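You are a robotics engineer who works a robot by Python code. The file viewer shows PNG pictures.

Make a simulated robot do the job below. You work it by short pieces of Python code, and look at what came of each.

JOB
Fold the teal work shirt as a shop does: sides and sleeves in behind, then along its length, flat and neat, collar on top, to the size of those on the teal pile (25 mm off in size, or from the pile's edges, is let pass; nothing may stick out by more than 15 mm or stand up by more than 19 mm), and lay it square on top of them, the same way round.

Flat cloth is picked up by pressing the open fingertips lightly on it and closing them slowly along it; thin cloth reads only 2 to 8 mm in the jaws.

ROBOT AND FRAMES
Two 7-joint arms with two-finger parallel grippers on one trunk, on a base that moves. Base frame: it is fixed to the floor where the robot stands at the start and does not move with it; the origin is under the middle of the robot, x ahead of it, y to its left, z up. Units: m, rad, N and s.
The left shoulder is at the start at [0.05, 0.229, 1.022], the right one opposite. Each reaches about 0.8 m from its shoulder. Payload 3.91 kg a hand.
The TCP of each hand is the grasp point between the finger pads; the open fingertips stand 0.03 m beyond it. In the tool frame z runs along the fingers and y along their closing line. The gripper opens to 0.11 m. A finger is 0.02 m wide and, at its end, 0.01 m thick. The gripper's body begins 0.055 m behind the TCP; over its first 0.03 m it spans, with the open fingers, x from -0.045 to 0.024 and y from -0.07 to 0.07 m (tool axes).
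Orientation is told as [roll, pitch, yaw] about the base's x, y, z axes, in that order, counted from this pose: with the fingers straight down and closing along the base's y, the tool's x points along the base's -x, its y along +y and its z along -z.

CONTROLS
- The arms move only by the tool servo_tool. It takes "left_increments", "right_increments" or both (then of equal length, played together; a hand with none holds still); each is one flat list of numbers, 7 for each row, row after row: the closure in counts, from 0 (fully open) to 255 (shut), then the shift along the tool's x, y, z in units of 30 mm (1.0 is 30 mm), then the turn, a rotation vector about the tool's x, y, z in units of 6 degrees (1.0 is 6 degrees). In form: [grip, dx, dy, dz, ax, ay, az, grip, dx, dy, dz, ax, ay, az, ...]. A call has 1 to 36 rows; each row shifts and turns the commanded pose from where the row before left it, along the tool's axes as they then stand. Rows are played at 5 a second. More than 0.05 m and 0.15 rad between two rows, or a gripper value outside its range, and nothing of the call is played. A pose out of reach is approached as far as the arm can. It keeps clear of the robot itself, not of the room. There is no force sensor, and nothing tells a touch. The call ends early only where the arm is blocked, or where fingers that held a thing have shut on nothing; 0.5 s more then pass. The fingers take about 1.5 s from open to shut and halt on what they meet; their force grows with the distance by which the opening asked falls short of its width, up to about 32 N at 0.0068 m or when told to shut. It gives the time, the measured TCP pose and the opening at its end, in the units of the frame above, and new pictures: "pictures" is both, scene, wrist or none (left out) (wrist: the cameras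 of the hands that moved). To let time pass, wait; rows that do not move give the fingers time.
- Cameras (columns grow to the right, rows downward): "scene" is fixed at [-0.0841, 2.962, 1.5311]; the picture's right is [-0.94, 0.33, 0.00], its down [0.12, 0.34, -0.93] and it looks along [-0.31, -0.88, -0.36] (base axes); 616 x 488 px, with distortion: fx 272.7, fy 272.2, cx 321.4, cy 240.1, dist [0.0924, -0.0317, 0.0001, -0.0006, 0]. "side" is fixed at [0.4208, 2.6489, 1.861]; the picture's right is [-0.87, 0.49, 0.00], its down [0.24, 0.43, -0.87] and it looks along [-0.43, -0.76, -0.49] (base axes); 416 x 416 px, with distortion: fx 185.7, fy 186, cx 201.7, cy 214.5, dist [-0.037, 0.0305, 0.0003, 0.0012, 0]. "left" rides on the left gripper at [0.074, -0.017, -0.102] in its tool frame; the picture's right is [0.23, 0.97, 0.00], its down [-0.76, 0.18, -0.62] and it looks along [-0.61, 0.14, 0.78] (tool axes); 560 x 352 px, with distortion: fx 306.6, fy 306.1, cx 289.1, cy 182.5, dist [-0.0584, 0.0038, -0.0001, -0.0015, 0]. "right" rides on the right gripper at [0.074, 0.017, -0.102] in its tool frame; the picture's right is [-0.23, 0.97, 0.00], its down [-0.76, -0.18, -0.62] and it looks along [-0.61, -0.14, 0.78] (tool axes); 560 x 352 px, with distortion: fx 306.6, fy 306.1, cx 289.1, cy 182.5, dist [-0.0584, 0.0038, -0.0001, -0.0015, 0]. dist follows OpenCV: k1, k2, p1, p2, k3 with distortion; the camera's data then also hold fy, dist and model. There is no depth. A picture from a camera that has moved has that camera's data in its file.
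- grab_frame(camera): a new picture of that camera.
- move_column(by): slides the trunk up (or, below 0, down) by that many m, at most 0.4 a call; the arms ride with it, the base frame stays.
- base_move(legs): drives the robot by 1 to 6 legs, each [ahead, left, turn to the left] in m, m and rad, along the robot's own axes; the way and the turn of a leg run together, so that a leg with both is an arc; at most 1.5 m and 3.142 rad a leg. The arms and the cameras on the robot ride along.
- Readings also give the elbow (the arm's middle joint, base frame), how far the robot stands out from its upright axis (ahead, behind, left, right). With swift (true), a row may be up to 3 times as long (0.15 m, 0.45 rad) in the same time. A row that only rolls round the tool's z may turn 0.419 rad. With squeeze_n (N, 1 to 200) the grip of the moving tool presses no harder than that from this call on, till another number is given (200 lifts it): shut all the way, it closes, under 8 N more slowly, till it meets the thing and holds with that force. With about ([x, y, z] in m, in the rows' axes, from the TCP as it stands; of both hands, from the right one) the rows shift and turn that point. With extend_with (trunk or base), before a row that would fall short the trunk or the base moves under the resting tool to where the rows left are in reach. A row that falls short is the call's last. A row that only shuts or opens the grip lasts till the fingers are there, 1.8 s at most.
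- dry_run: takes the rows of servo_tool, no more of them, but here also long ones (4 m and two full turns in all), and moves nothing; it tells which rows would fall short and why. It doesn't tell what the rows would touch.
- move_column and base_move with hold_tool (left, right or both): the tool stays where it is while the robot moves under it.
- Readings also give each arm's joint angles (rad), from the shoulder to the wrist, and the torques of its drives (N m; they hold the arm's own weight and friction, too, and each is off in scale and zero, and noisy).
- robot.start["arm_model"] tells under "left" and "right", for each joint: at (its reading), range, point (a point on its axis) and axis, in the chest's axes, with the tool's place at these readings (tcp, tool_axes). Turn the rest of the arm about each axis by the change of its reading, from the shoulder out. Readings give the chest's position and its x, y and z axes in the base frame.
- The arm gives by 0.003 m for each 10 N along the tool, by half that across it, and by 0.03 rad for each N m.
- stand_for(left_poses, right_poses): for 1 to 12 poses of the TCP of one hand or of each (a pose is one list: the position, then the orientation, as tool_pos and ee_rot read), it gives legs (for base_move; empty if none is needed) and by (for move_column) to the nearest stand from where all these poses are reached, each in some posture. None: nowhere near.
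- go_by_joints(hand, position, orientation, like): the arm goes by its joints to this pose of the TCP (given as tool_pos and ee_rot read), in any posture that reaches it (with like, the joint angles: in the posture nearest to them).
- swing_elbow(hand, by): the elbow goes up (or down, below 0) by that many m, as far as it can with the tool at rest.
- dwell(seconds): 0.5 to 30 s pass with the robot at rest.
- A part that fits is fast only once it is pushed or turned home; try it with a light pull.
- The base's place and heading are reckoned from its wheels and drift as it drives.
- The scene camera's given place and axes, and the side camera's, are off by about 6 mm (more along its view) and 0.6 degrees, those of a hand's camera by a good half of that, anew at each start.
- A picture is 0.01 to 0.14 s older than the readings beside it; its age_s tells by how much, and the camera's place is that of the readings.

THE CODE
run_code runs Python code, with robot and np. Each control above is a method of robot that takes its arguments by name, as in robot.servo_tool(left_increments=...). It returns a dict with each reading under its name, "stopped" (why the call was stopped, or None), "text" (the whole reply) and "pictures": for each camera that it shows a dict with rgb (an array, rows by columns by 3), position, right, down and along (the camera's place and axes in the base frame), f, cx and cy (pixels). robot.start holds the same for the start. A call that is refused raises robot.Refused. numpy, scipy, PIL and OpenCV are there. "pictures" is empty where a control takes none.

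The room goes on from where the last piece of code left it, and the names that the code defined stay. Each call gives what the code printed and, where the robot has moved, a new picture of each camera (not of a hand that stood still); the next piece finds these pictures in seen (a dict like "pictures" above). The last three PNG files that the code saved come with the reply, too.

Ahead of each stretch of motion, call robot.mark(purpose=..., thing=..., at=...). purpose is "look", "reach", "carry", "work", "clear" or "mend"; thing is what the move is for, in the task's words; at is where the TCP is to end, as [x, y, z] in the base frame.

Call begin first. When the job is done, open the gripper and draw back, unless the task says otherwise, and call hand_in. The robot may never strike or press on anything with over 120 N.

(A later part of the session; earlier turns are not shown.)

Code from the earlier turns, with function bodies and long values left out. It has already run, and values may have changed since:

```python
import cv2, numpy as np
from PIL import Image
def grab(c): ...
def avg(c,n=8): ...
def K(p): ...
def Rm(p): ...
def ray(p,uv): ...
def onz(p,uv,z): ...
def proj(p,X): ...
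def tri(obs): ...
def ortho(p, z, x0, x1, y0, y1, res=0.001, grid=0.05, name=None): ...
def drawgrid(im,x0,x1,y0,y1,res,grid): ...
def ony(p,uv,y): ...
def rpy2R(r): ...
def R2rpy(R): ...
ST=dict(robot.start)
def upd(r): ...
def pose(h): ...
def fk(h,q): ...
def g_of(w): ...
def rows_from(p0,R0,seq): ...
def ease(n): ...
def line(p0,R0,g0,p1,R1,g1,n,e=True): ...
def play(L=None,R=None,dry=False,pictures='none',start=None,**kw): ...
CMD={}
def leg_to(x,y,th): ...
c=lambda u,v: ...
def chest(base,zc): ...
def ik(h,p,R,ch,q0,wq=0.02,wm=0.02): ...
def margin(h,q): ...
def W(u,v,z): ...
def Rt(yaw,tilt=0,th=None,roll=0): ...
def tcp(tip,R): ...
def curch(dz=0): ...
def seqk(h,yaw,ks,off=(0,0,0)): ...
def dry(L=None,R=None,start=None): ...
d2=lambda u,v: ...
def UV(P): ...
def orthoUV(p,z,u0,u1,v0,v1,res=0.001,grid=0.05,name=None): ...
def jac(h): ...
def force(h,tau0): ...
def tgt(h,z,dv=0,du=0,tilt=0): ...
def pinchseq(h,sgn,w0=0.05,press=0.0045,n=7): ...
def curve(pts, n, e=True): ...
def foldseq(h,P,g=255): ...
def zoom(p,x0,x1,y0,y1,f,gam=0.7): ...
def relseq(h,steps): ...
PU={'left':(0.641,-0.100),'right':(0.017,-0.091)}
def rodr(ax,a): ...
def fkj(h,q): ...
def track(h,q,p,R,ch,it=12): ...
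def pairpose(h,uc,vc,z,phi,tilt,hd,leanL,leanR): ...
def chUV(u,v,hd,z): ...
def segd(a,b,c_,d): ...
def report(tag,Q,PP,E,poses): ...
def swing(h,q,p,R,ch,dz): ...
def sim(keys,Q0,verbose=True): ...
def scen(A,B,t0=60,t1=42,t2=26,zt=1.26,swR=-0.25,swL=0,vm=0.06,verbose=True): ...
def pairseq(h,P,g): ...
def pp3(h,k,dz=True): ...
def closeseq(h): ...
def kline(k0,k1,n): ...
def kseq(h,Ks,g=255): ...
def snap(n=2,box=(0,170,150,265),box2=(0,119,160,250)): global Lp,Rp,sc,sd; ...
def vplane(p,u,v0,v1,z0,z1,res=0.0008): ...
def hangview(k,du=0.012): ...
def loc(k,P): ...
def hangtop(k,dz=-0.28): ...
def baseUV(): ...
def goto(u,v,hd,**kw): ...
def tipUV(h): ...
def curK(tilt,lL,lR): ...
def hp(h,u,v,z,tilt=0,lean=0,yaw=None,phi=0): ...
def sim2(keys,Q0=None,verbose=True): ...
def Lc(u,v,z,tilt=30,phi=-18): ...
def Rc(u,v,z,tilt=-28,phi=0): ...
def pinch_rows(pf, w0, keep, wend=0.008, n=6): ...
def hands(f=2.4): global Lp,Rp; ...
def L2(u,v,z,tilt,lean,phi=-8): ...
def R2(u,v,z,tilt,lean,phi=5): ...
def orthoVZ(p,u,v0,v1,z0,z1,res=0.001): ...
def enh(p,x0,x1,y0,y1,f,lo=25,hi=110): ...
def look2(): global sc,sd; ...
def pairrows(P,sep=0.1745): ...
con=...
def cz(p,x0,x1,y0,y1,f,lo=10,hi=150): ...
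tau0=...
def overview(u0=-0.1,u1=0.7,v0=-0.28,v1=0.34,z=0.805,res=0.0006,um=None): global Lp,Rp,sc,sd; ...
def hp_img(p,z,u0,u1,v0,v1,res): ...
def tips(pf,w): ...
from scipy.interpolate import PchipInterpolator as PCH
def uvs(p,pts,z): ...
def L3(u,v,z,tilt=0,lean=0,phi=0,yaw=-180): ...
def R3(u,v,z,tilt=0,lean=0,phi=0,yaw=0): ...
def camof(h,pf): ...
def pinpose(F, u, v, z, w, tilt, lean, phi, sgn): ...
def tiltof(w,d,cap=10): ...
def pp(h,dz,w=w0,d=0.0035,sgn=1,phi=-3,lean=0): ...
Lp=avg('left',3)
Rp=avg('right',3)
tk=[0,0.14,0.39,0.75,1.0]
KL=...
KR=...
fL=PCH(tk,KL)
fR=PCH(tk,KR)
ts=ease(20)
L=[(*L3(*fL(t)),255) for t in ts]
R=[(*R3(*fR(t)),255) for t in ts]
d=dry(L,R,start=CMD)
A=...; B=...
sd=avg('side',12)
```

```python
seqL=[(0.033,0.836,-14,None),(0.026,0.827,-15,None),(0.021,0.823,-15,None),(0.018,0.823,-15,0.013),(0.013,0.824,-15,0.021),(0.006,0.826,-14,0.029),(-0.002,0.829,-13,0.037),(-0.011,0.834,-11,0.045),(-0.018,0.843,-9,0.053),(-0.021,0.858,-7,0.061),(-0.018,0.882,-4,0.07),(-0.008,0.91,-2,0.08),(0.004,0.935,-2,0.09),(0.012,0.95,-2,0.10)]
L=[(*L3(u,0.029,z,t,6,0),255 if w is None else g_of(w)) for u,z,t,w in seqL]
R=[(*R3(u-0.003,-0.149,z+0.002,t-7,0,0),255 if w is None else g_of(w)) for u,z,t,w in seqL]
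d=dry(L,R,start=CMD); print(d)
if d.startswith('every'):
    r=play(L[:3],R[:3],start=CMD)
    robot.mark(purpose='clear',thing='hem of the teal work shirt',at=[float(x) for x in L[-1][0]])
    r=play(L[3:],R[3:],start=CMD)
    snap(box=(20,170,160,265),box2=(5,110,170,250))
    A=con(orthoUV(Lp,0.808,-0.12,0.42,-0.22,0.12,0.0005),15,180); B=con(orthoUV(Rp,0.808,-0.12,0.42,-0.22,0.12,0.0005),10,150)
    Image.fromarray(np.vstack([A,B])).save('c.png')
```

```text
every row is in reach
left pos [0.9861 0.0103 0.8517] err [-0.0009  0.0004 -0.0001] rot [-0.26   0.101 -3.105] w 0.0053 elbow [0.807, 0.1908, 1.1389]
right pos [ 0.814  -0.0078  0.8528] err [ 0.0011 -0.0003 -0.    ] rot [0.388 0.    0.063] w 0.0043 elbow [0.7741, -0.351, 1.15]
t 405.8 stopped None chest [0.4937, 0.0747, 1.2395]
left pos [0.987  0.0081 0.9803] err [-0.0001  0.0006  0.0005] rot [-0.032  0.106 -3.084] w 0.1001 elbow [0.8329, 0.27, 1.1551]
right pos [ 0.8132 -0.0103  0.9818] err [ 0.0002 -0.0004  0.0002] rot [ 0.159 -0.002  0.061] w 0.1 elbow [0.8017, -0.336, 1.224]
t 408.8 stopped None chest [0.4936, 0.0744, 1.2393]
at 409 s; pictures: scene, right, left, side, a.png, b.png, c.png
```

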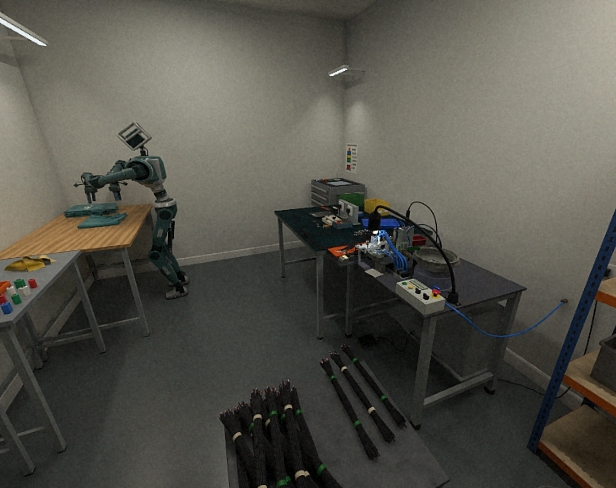

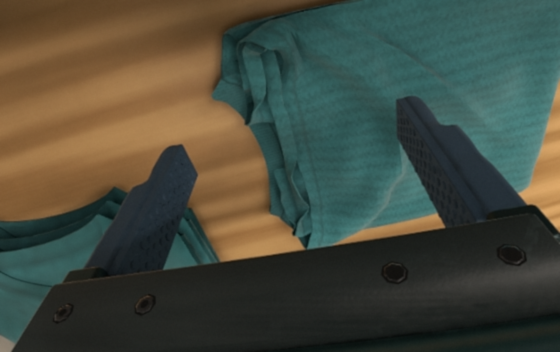

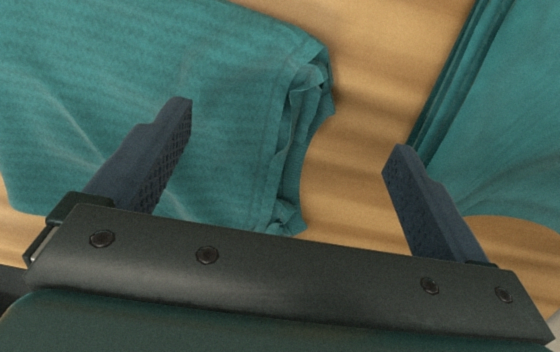

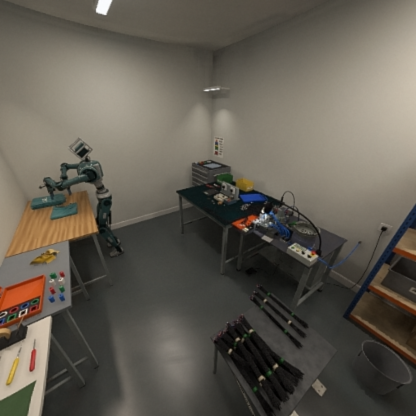

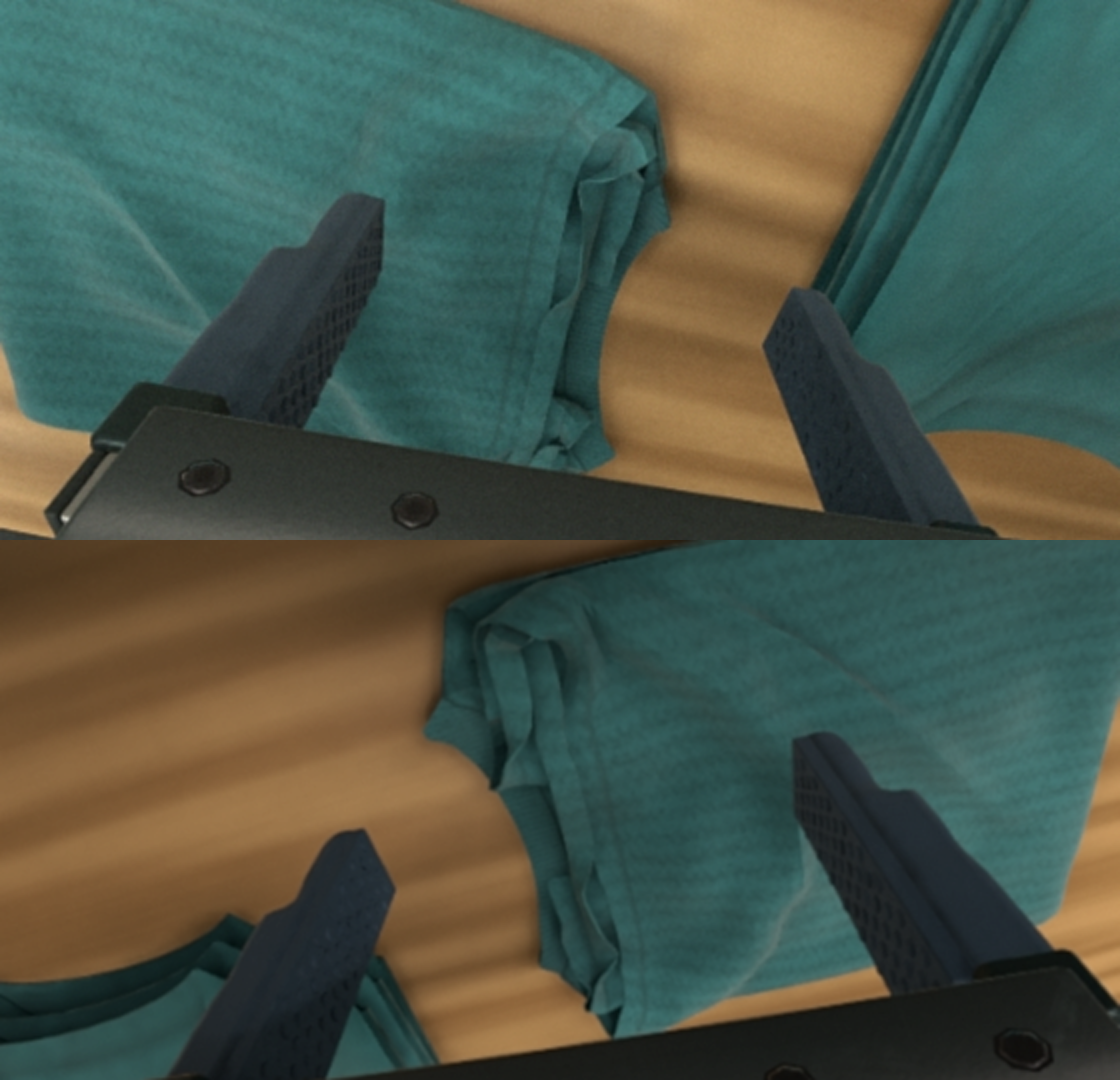

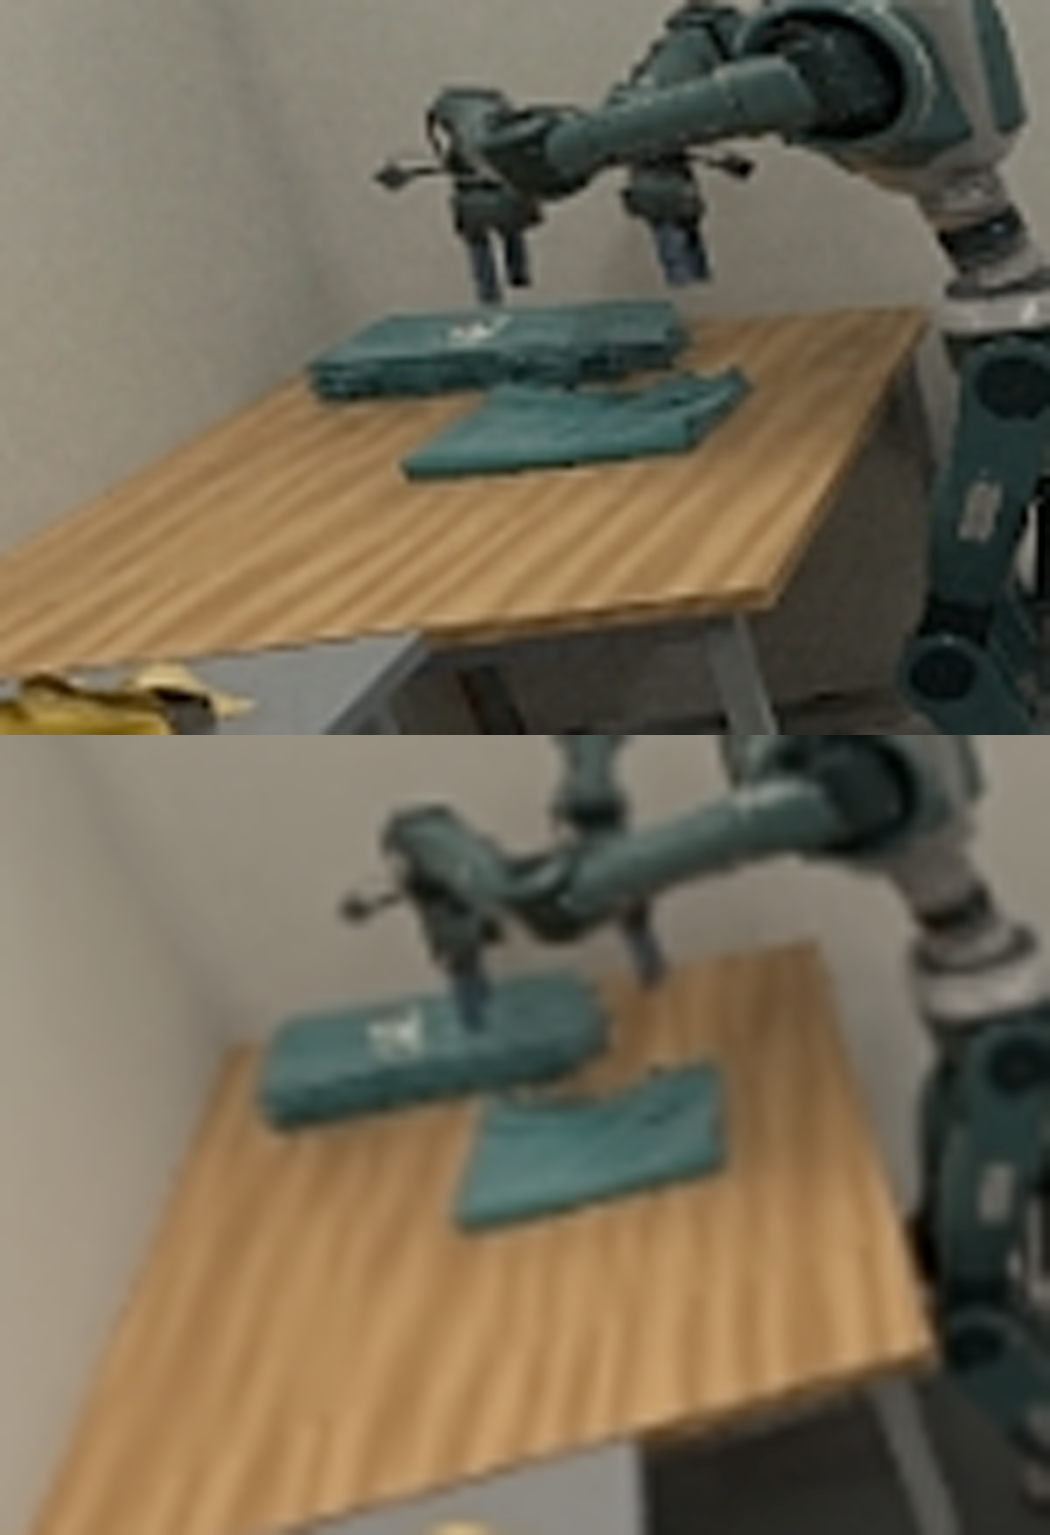

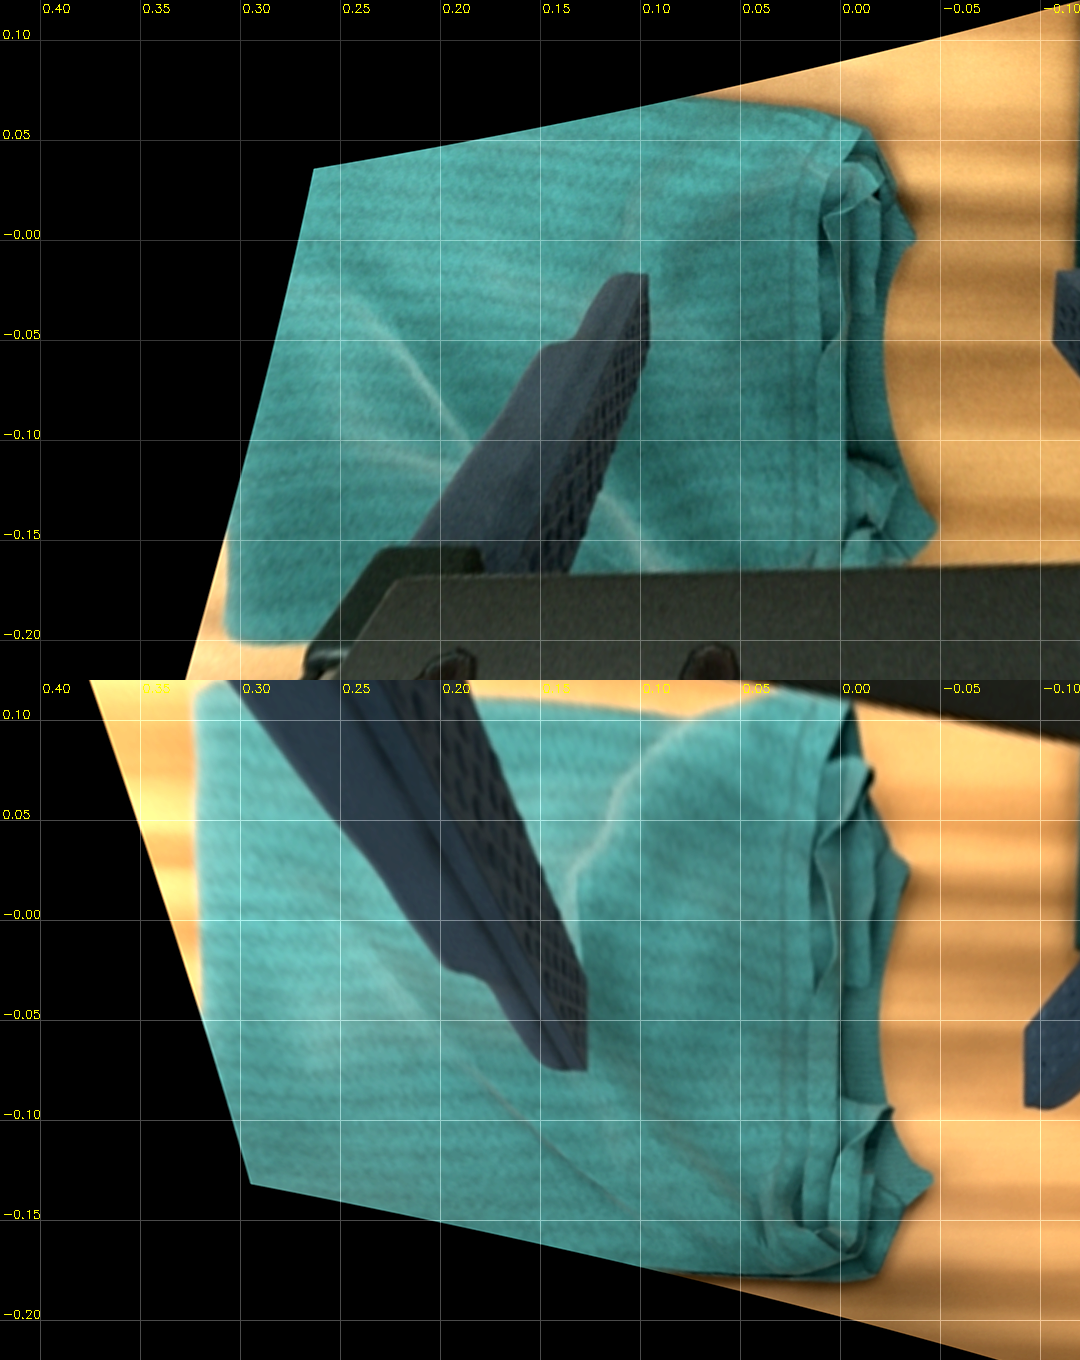

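```python
Lp=avg('left',5);Rp=avg('right',5);sc=avg('scene',12)
Image.fromarray(cz(Lp,230,370,10,245,5,15,150)).save('a.png')
Image.fromarray(cz(Rp,195,335,15,255,5,10,130)).save('b.png')
Image.fromarray(cz(sc,62,132,195,232,18,10,140)).save('c.png')
def T(a,b):
    r=tri([(Lp,a),(Rp,b)]); return r
print(T((324,45),(306,248)))
```

```text
(array([ 1.0231, -0.0062,  0.8471]), [array([-1.7, -0.3]), array([-1. ,  0.5])])
at 409 s; pictures: a.png, b.png, c.png
```

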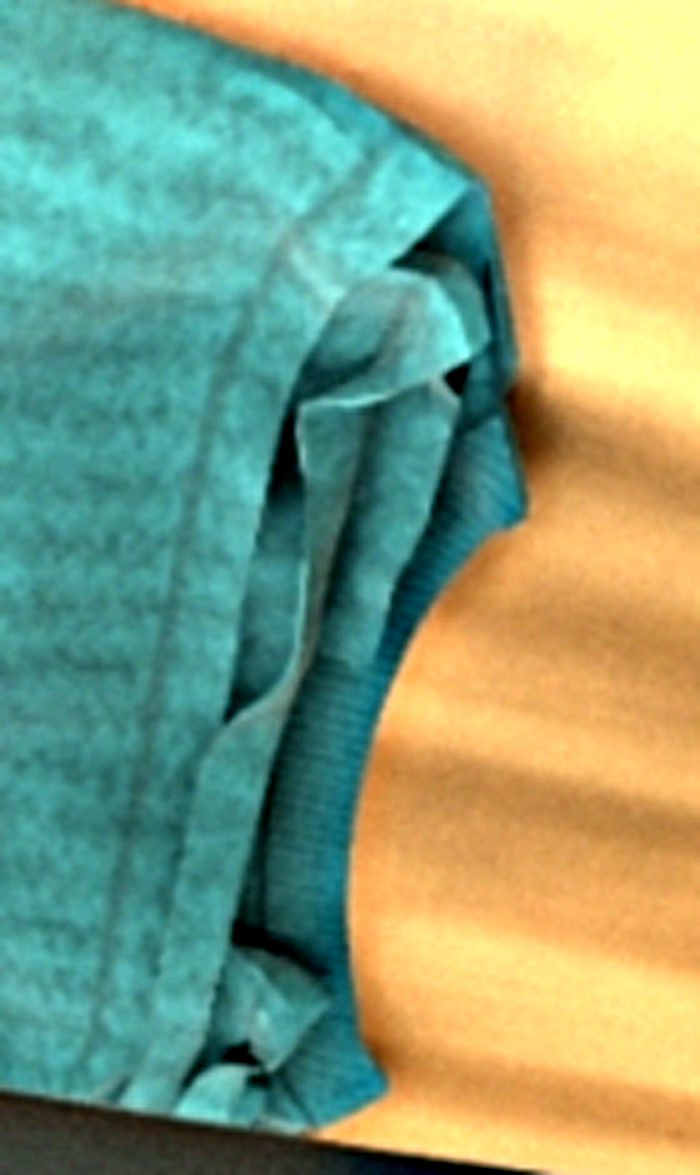

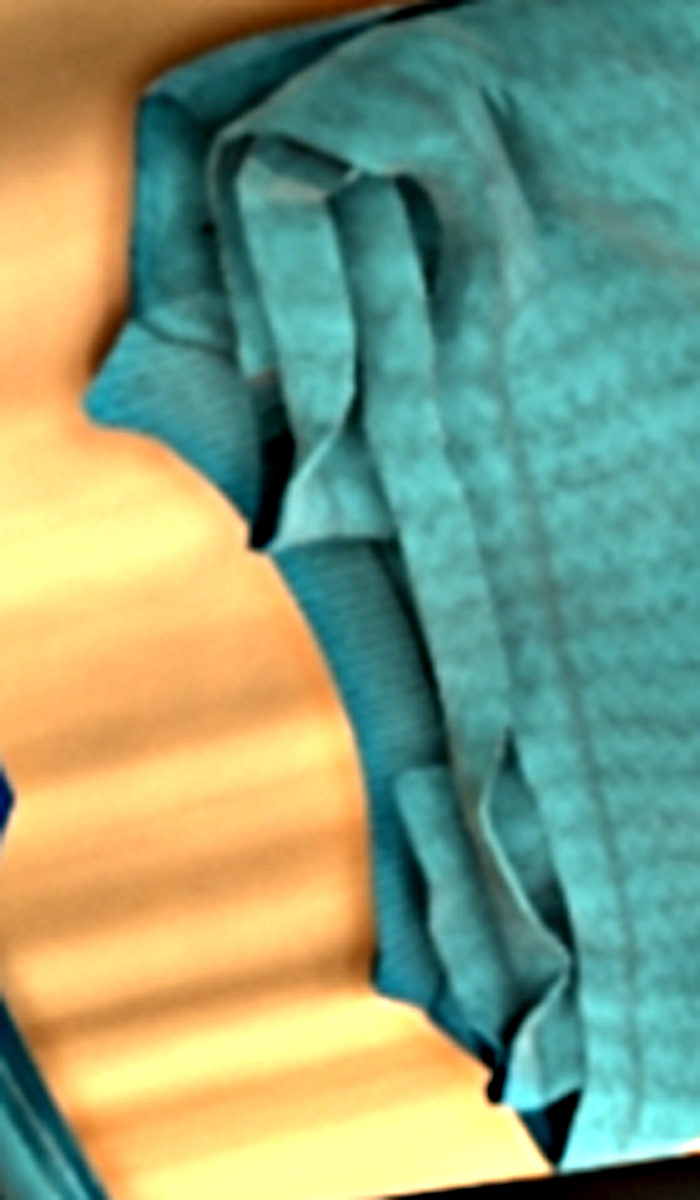

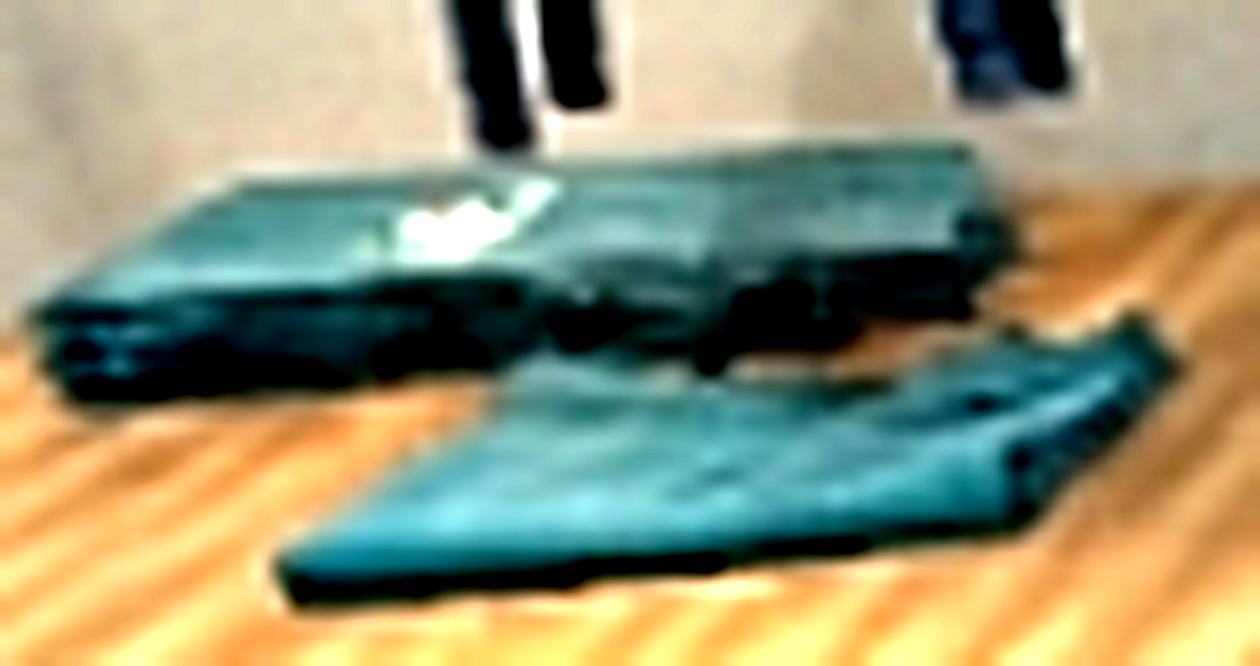

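```python
tk=[0,0.42,0.58,0.68,1.0]
KL=np.array([(0.012,0.029,0.95,-2,6,0),(0.072,0.046,0.862,-8,5,0),(0.071,0.048,0.824,-10,4,0),(0.052,0.048,0.8135,-11,4,0),(0.001,0.048,0.8125,-11,4,0)])
KR=np.array([(0.009,-0.149,0.952,-9,0,0),(0.075,-0.158,0.864,-12,0,0),(0.074,-0.16,0.827,-13,0,0),(0.055,-0.16,0.8165,-13,0,0),(0.003,-0.16,0.8155,-13,0,0)])
fL=PCH(tk,KL); fR=PCH(tk,KR); ts=np.arange(1,19)/18
gs=[min(g_of(0.003),g_of(0.1)+(255-g_of(0.1))*t/0.45) for t in ts]
L=[(*L3(*fL(t)),g) for t,g in zip(ts,gs)]; R=[(*R3(*fR(t)),g) for t,g in zip(ts,gs)]
d=dry(L,R,start=CMD); print(d)
if d.startswith('every'):
    robot.mark(purpose='work',thing='smooth the hem corners of the teal work shirt flat',at=[float(x) for x in L[-1][0]])
    r=play(L,R,start=CMD)
    for h in PU: tau0[h]=np.array(ST[h+'_joint torques'])
    gq=gs[-1]
    L=line(*CMD['left'],gq,*L3(0.0,0.048,0.8065,-11,4,0),gq,2); R=line(*CMD['right'],gq,*R3(0.002,-0.16,0.8095,-13,0,0),gq,2)
    r=play(L,R,start=CMD)
    for h in PU: print(h,tipUV(h),np.round(force(h,tau0[h]),1))
    hands(2.2)
```

```text
left hand would fall short: row 17, 18 (row 17: joint 2 at its end (1 is at the shoulder); short by 0.007 m and 0.0 rad; the last pose is in reach with the trunk moved by -0.05 m; with extend_with the robot looks for a place from which the rows are in reach)
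at 409 s; pictures: scene, side
```

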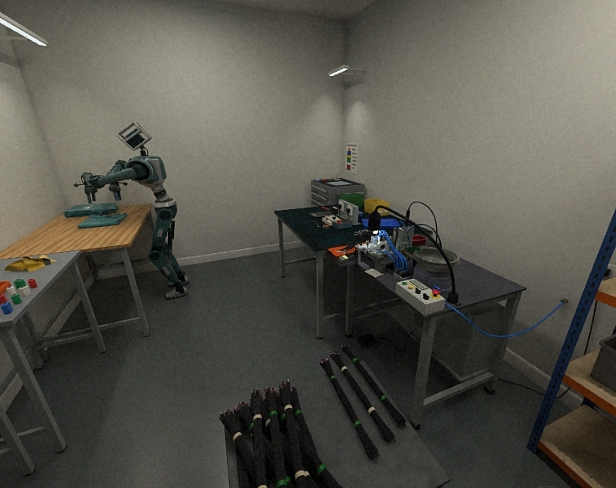

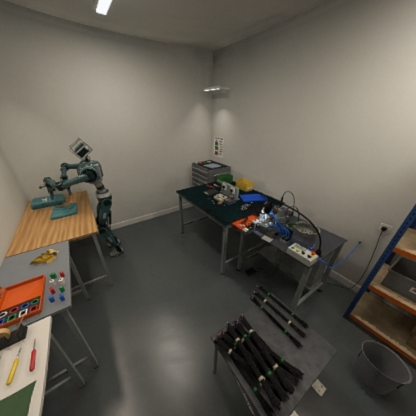

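```python
KL=np.array([(0.012,0.029,0.95,-2,6,0),(0.072,0.046,0.862,-5,6,0),(0.071,0.048,0.824,-6,6,0),(0.052,0.048,0.8135,-6,6,0),(0.001,0.048,0.8125,-3,7,0)])
fL=PCH(tk,KL)
L=[(*L3(*fL(t)),g) for t,g in zip(ts,gs)]; R=[(*R3(*fR(t)),g) for t,g in zip(ts,gs)]
d=dry(L,R,start=CMD); print(d)
if d.startswith('every'):
    robot.mark(purpose='work',thing='smooth the hem corners of the teal work shirt flat',at=[float(x) for x in L[-1][0]])
    r=play(L,R,start=CMD)
    for h in PU: tau0[h]=np.array(ST[h+'_joint torques'])
    gq=gs[-1]
    L=line(*CMD['left'],gq,*L3(0.0,0.048,0.8065,-3,7,0),gq,2); R=line(*CMD['right'],gq,*R3(0.002,-0.16,0.8095,-13,0,0),gq,2)
    r=play(L,R,start=CMD)
    for h in PU: print(h,tipUV(h),np.round(force(h,tau0[h]),1))
    hands(2.2)
```

```text
every row is in reach
left pos [ 1.0054 -0.0028  0.8426] err [-0.0009  0.      0.0004] rot [-0.051  0.121 -3.091] w 0.0019 elbow [0.8021, 0.214, 1.1058]
right pos [ 0.8029 -0.0182  0.8446] err [ 0.0004  0.0005 -0.0001] rot [ 0.227 -0.003  0.065] w 0.003 elbow [0.792, -0.333, 1.1579]
t 412.7 stopped None chest [0.4937, 0.0746, 1.2383]
left pos [ 1.0057 -0.003   0.8378] err [-0.0007  0.0008  0.0016] rot [-0.052  0.122 -3.089] w 0.0017 elbow [0.7989, 0.21, 1.105]
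right pos [ 0.8032 -0.0187  0.8409] err [0.0006 0.001  0.0022] rot [ 0.227 -0.005  0.065] w 0.0028 elbow [0.7908, -0.332, 1.1561]
t 413.9 stopped None chest [0.493, 0.0749, 1.2387]
left [0.0008 0.0474 0.8081] [-0.4  2.6  4.3]
right [ 0.0029 -0.1592  0.8117] [-0.2  2.2  2.6]
at 417 s; pictures: scene, right, left, side, a.png
```

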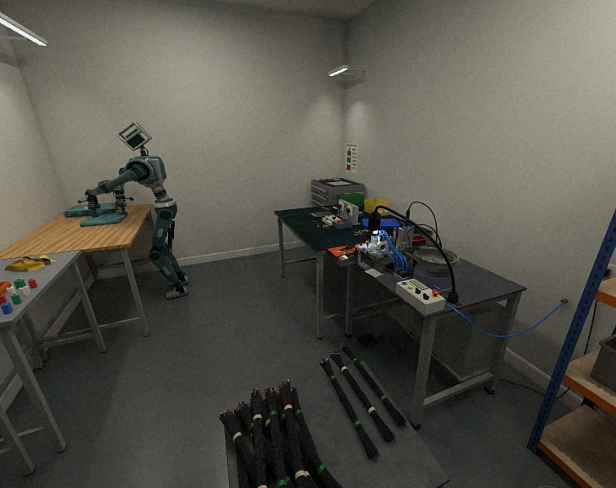

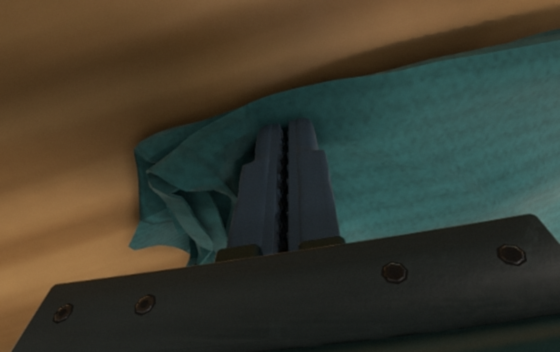

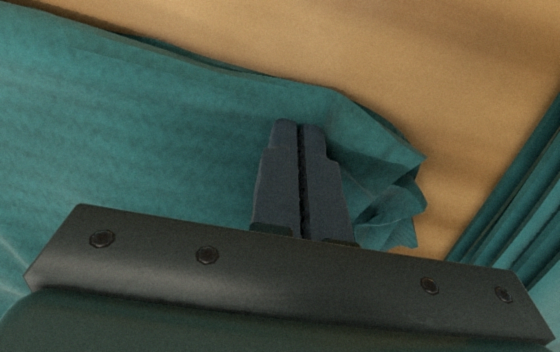

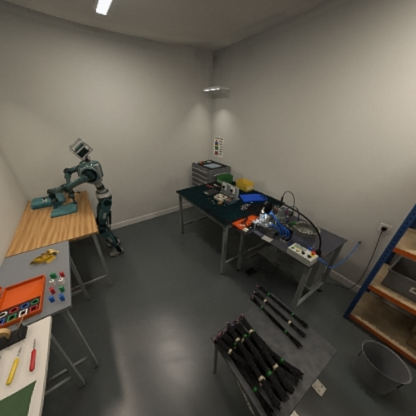

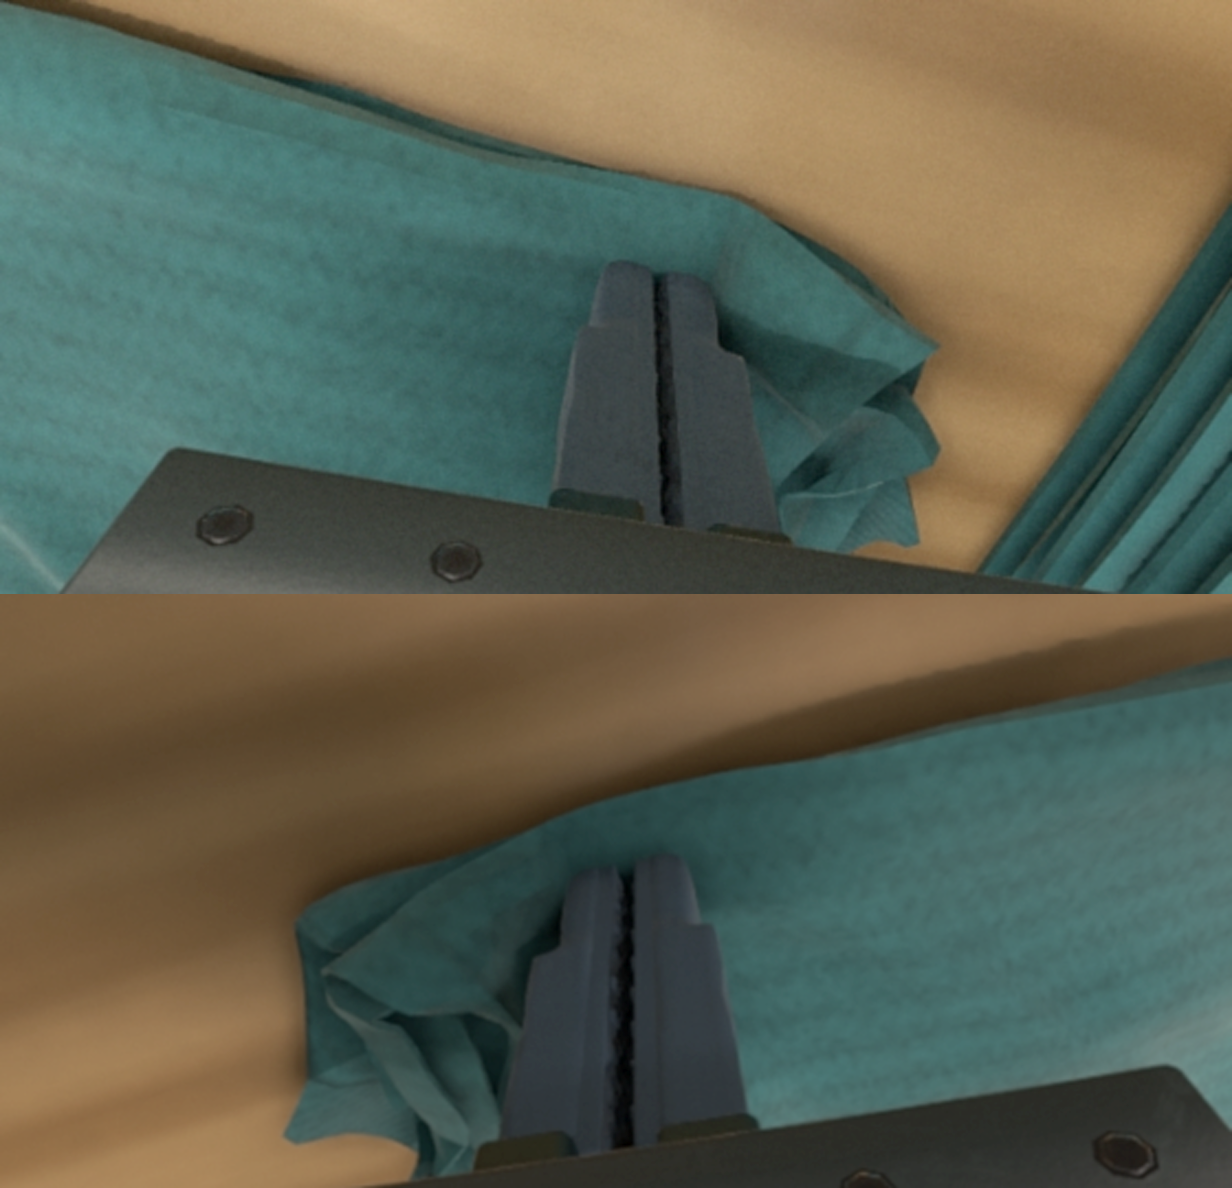

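```python
robot.mark(purpose='work',thing='press the hem corners of the teal work shirt flat',at=[float(x) for x in L3(-0.04,0.048,0.81)[0]])
L=[(*L3(0.0,0.048,0.82,-2,7,0),gq),(*L3(-0.003,0.048,0.845,-1,7,0),gq),(*L3(-0.012,0.048,0.868,1,7,0),gq),(*L3(-0.022,0.048,0.875,3,7,0),gq)]
R=[(*R3(0.002,-0.16,0.823,-12,0,0),gq),(*R3(-0.001,-0.16,0.848,-10,0,0),gq),(*R3(-0.01,-0.16,0.871,-7,0,0),gq),(*R3(-0.02,-0.16,0.878,-5,0,0),gq)]
d=dry(L,R,start=CMD); print(d)
if d.startswith('every'):
    r=play(L,R,start=CMD)
    hands(2.2); sc=avg('scene',12)
    Image.fromarray(cz(sc,62,132,195,232,18,10,140)).save('b.png')
    A=con(orthoUV(Lp,0.808,-0.14,0.2,-0.1,0.1,0.0004),15,180); B=con(orthoUV(Rp,0.808,-0.14,0.2,-0.22,-0.02,0.0004),10,150)
    Image.fromarray(np.vstack([A,B])).save('c.png')
```

```text
every row is in reach
left pos [ 1.0072 -0.0223  0.9055] err [-0.0003  0.0004  0.0008] rot [ 0.049  0.122 -3.072] w 0.002 elbow [0.817, 0.233, 1.1279]
right pos [ 0.8042 -0.0377  0.9078] err [ 0.0005 -0.0002 -0.0001] rot [ 0.089 -0.002  0.063] w 0.0031 elbow [0.797, -0.3381, 1.1959]
t 419.4 stopped None chest [0.4938, 0.0746, 1.2393]
at 419 s; pictures: scene, right, left, side, a.png, b.png, c.png
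```

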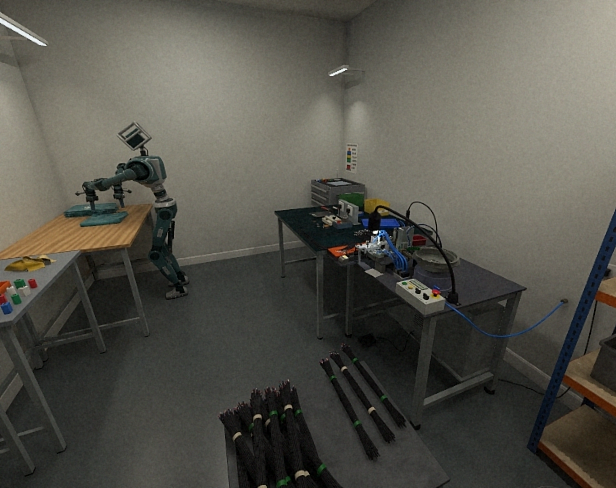

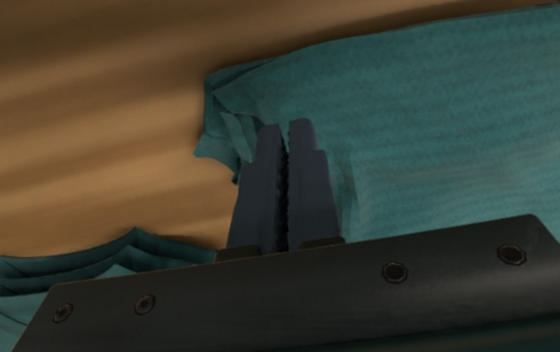

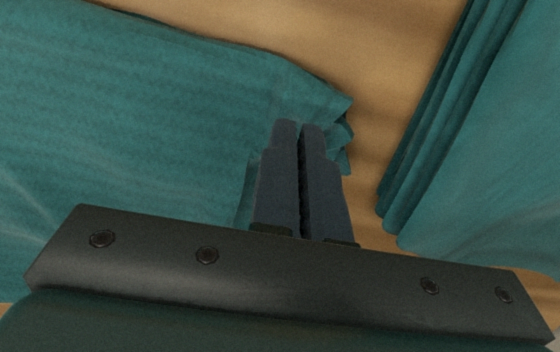

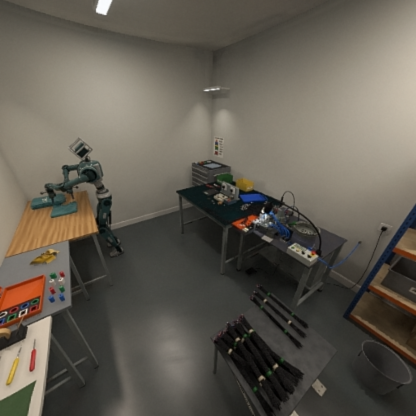

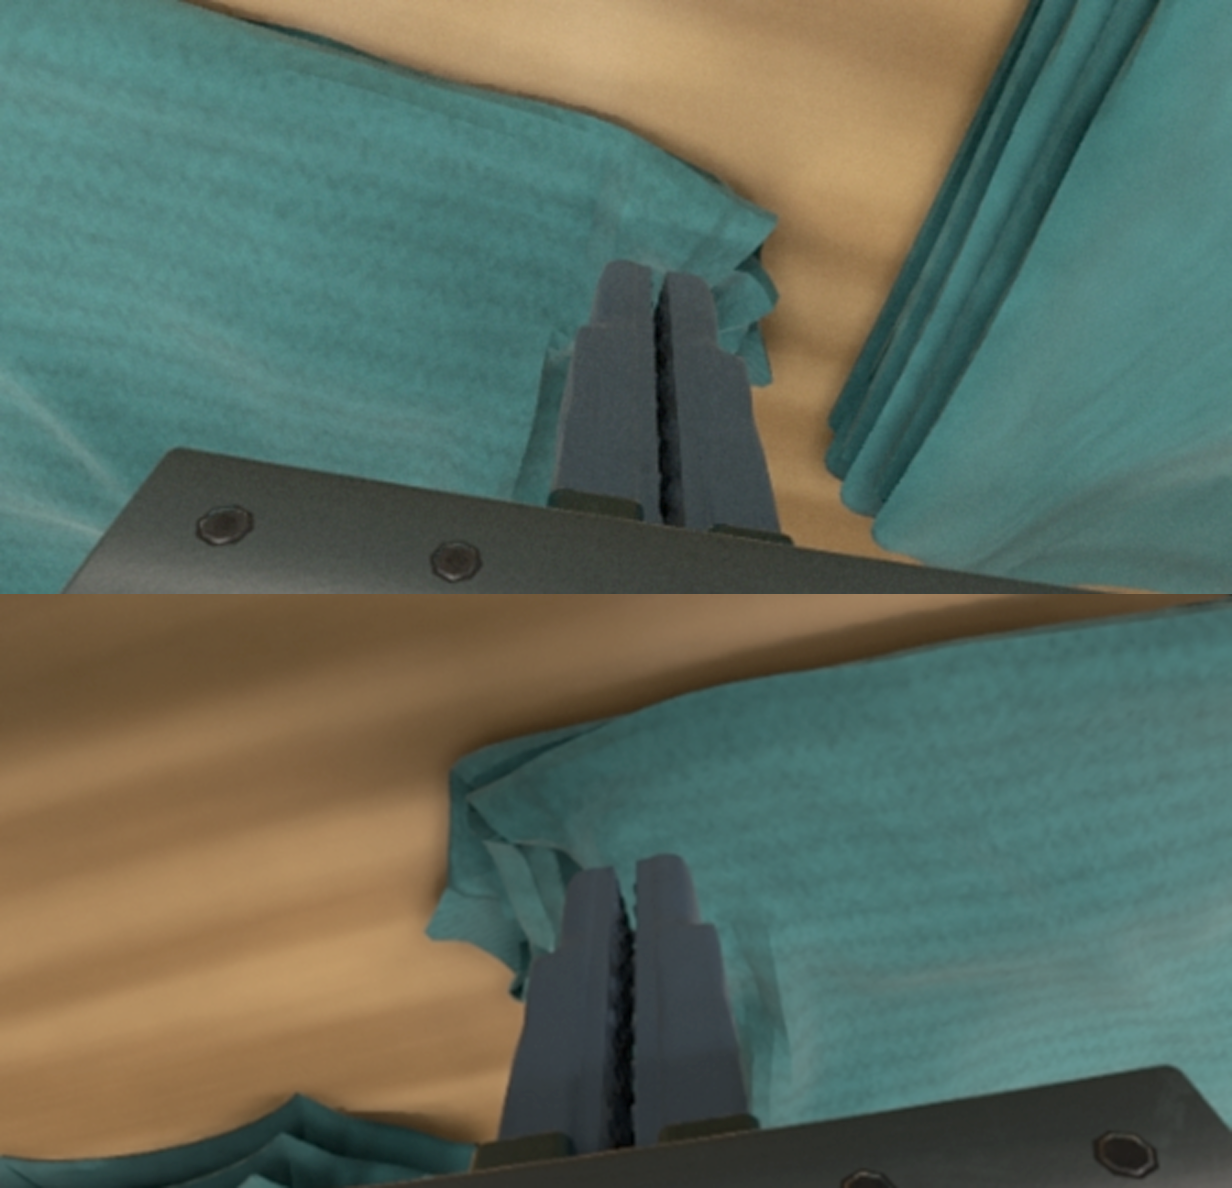

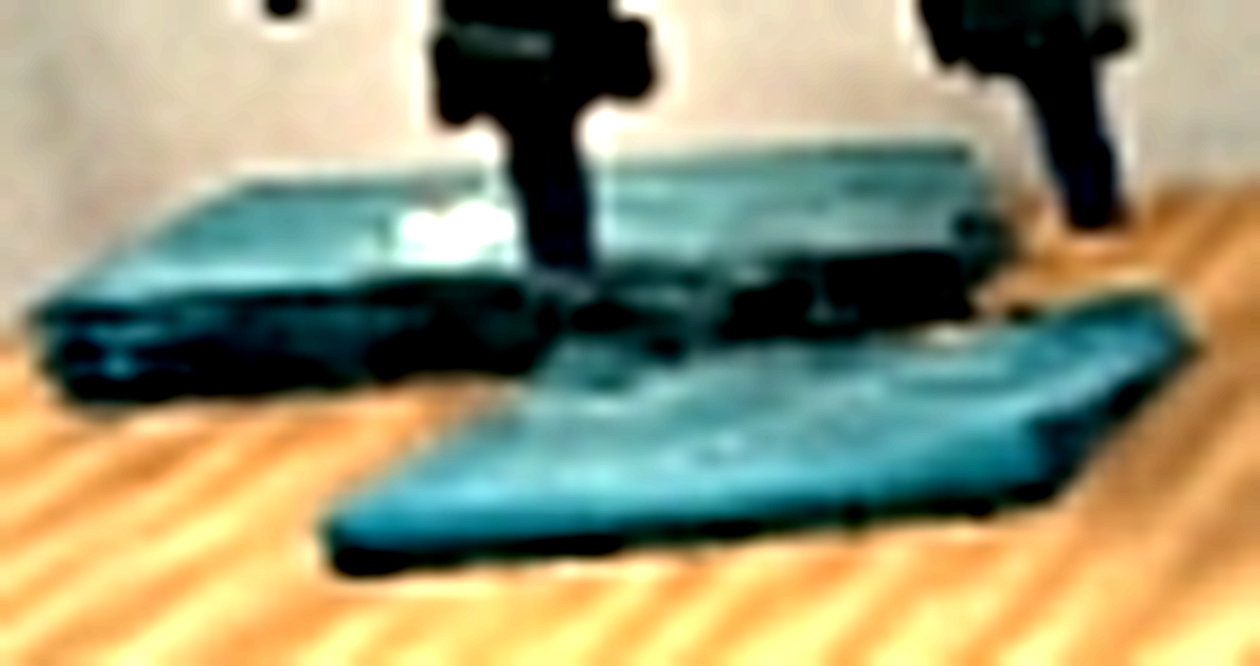

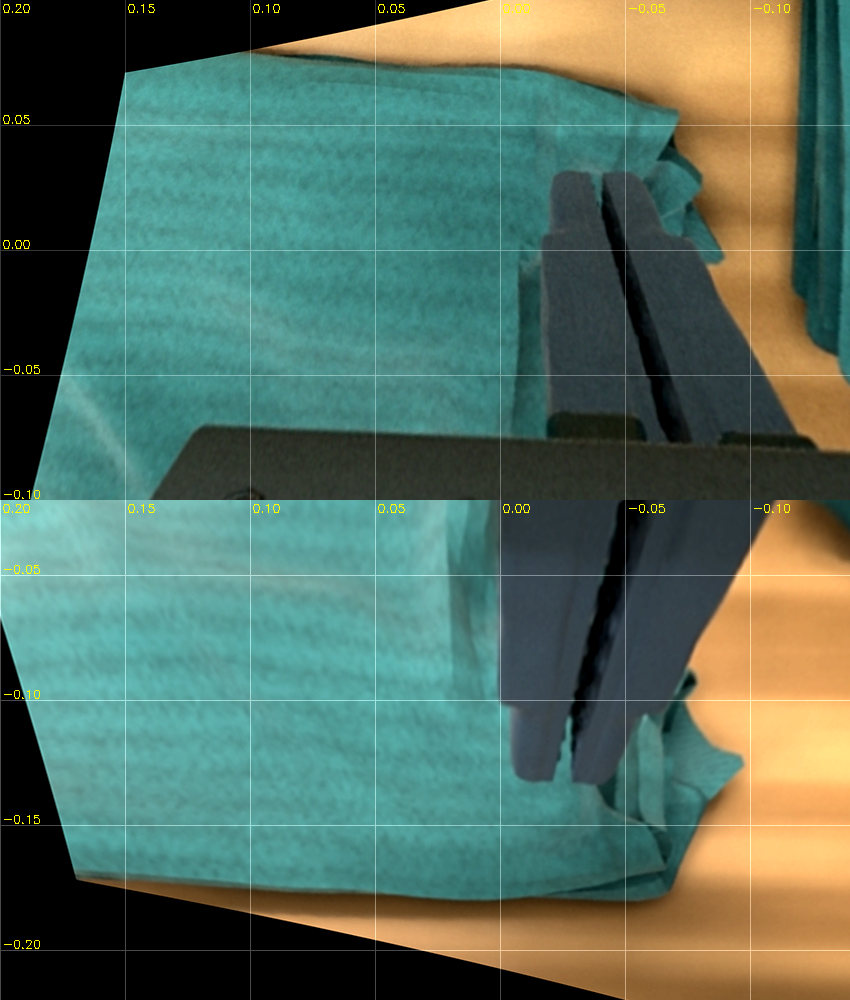

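```python
Lp=avg('left',6);Rp=avg('right',6)
Image.fromarray(np.vstack([cz(Lp,190,390,60,240,6,30,140),cz(Rp,180,380,50,250,6,20,120)[:1100]])).save('a.png')
sd=avg('side',12)
Image.fromarray(cz(sd,35,85,192,225,24,20,160)).save('b.png')
```

```text
at 419 s; pictures: b.png
```

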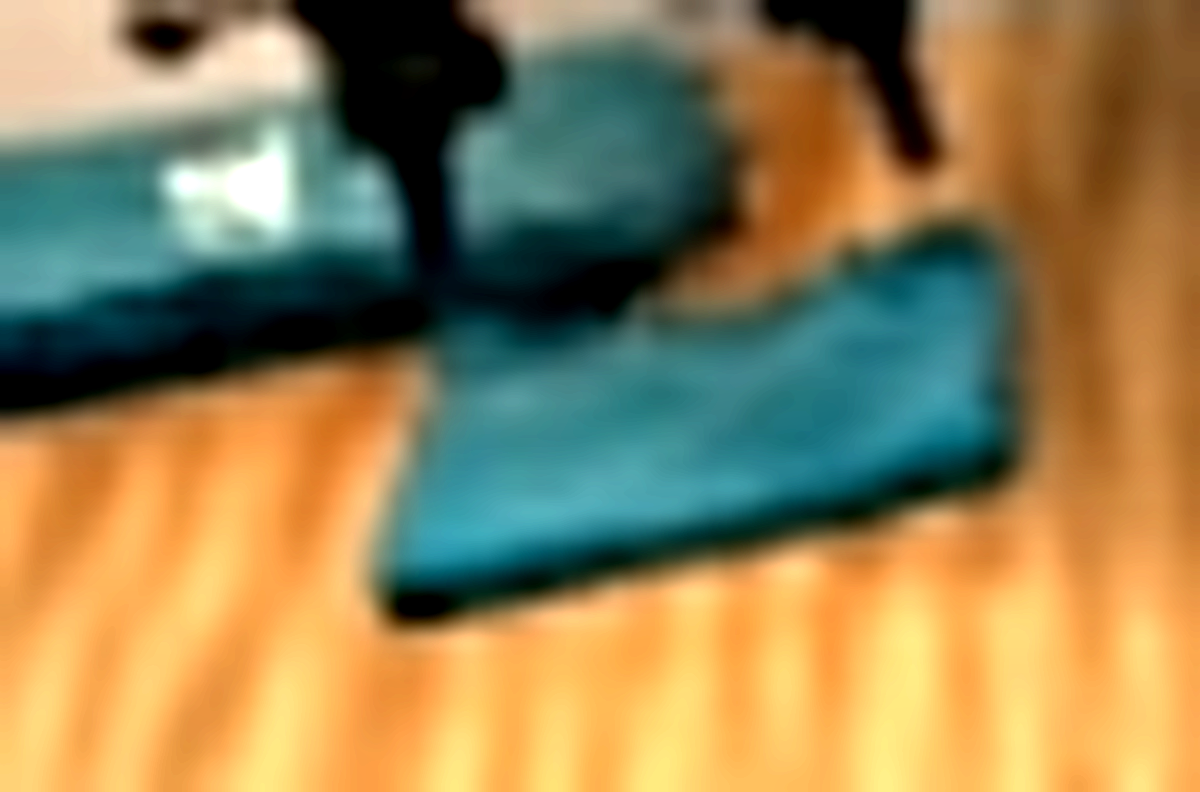

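```python
Image.fromarray(cz(Lp,190,390,60,240,5,30,140)).save('a.png')
Image.fromarray(cz(Rp,180,380,50,250,5,20,120)).save('b.png')
print(Lp['position'],Rp['position'])
```

```text
[1.0662 0.0038 1.0149] [ 0.7306 -0.0344  1.0107]
at 419 s; pictures: a.png, b.png
```

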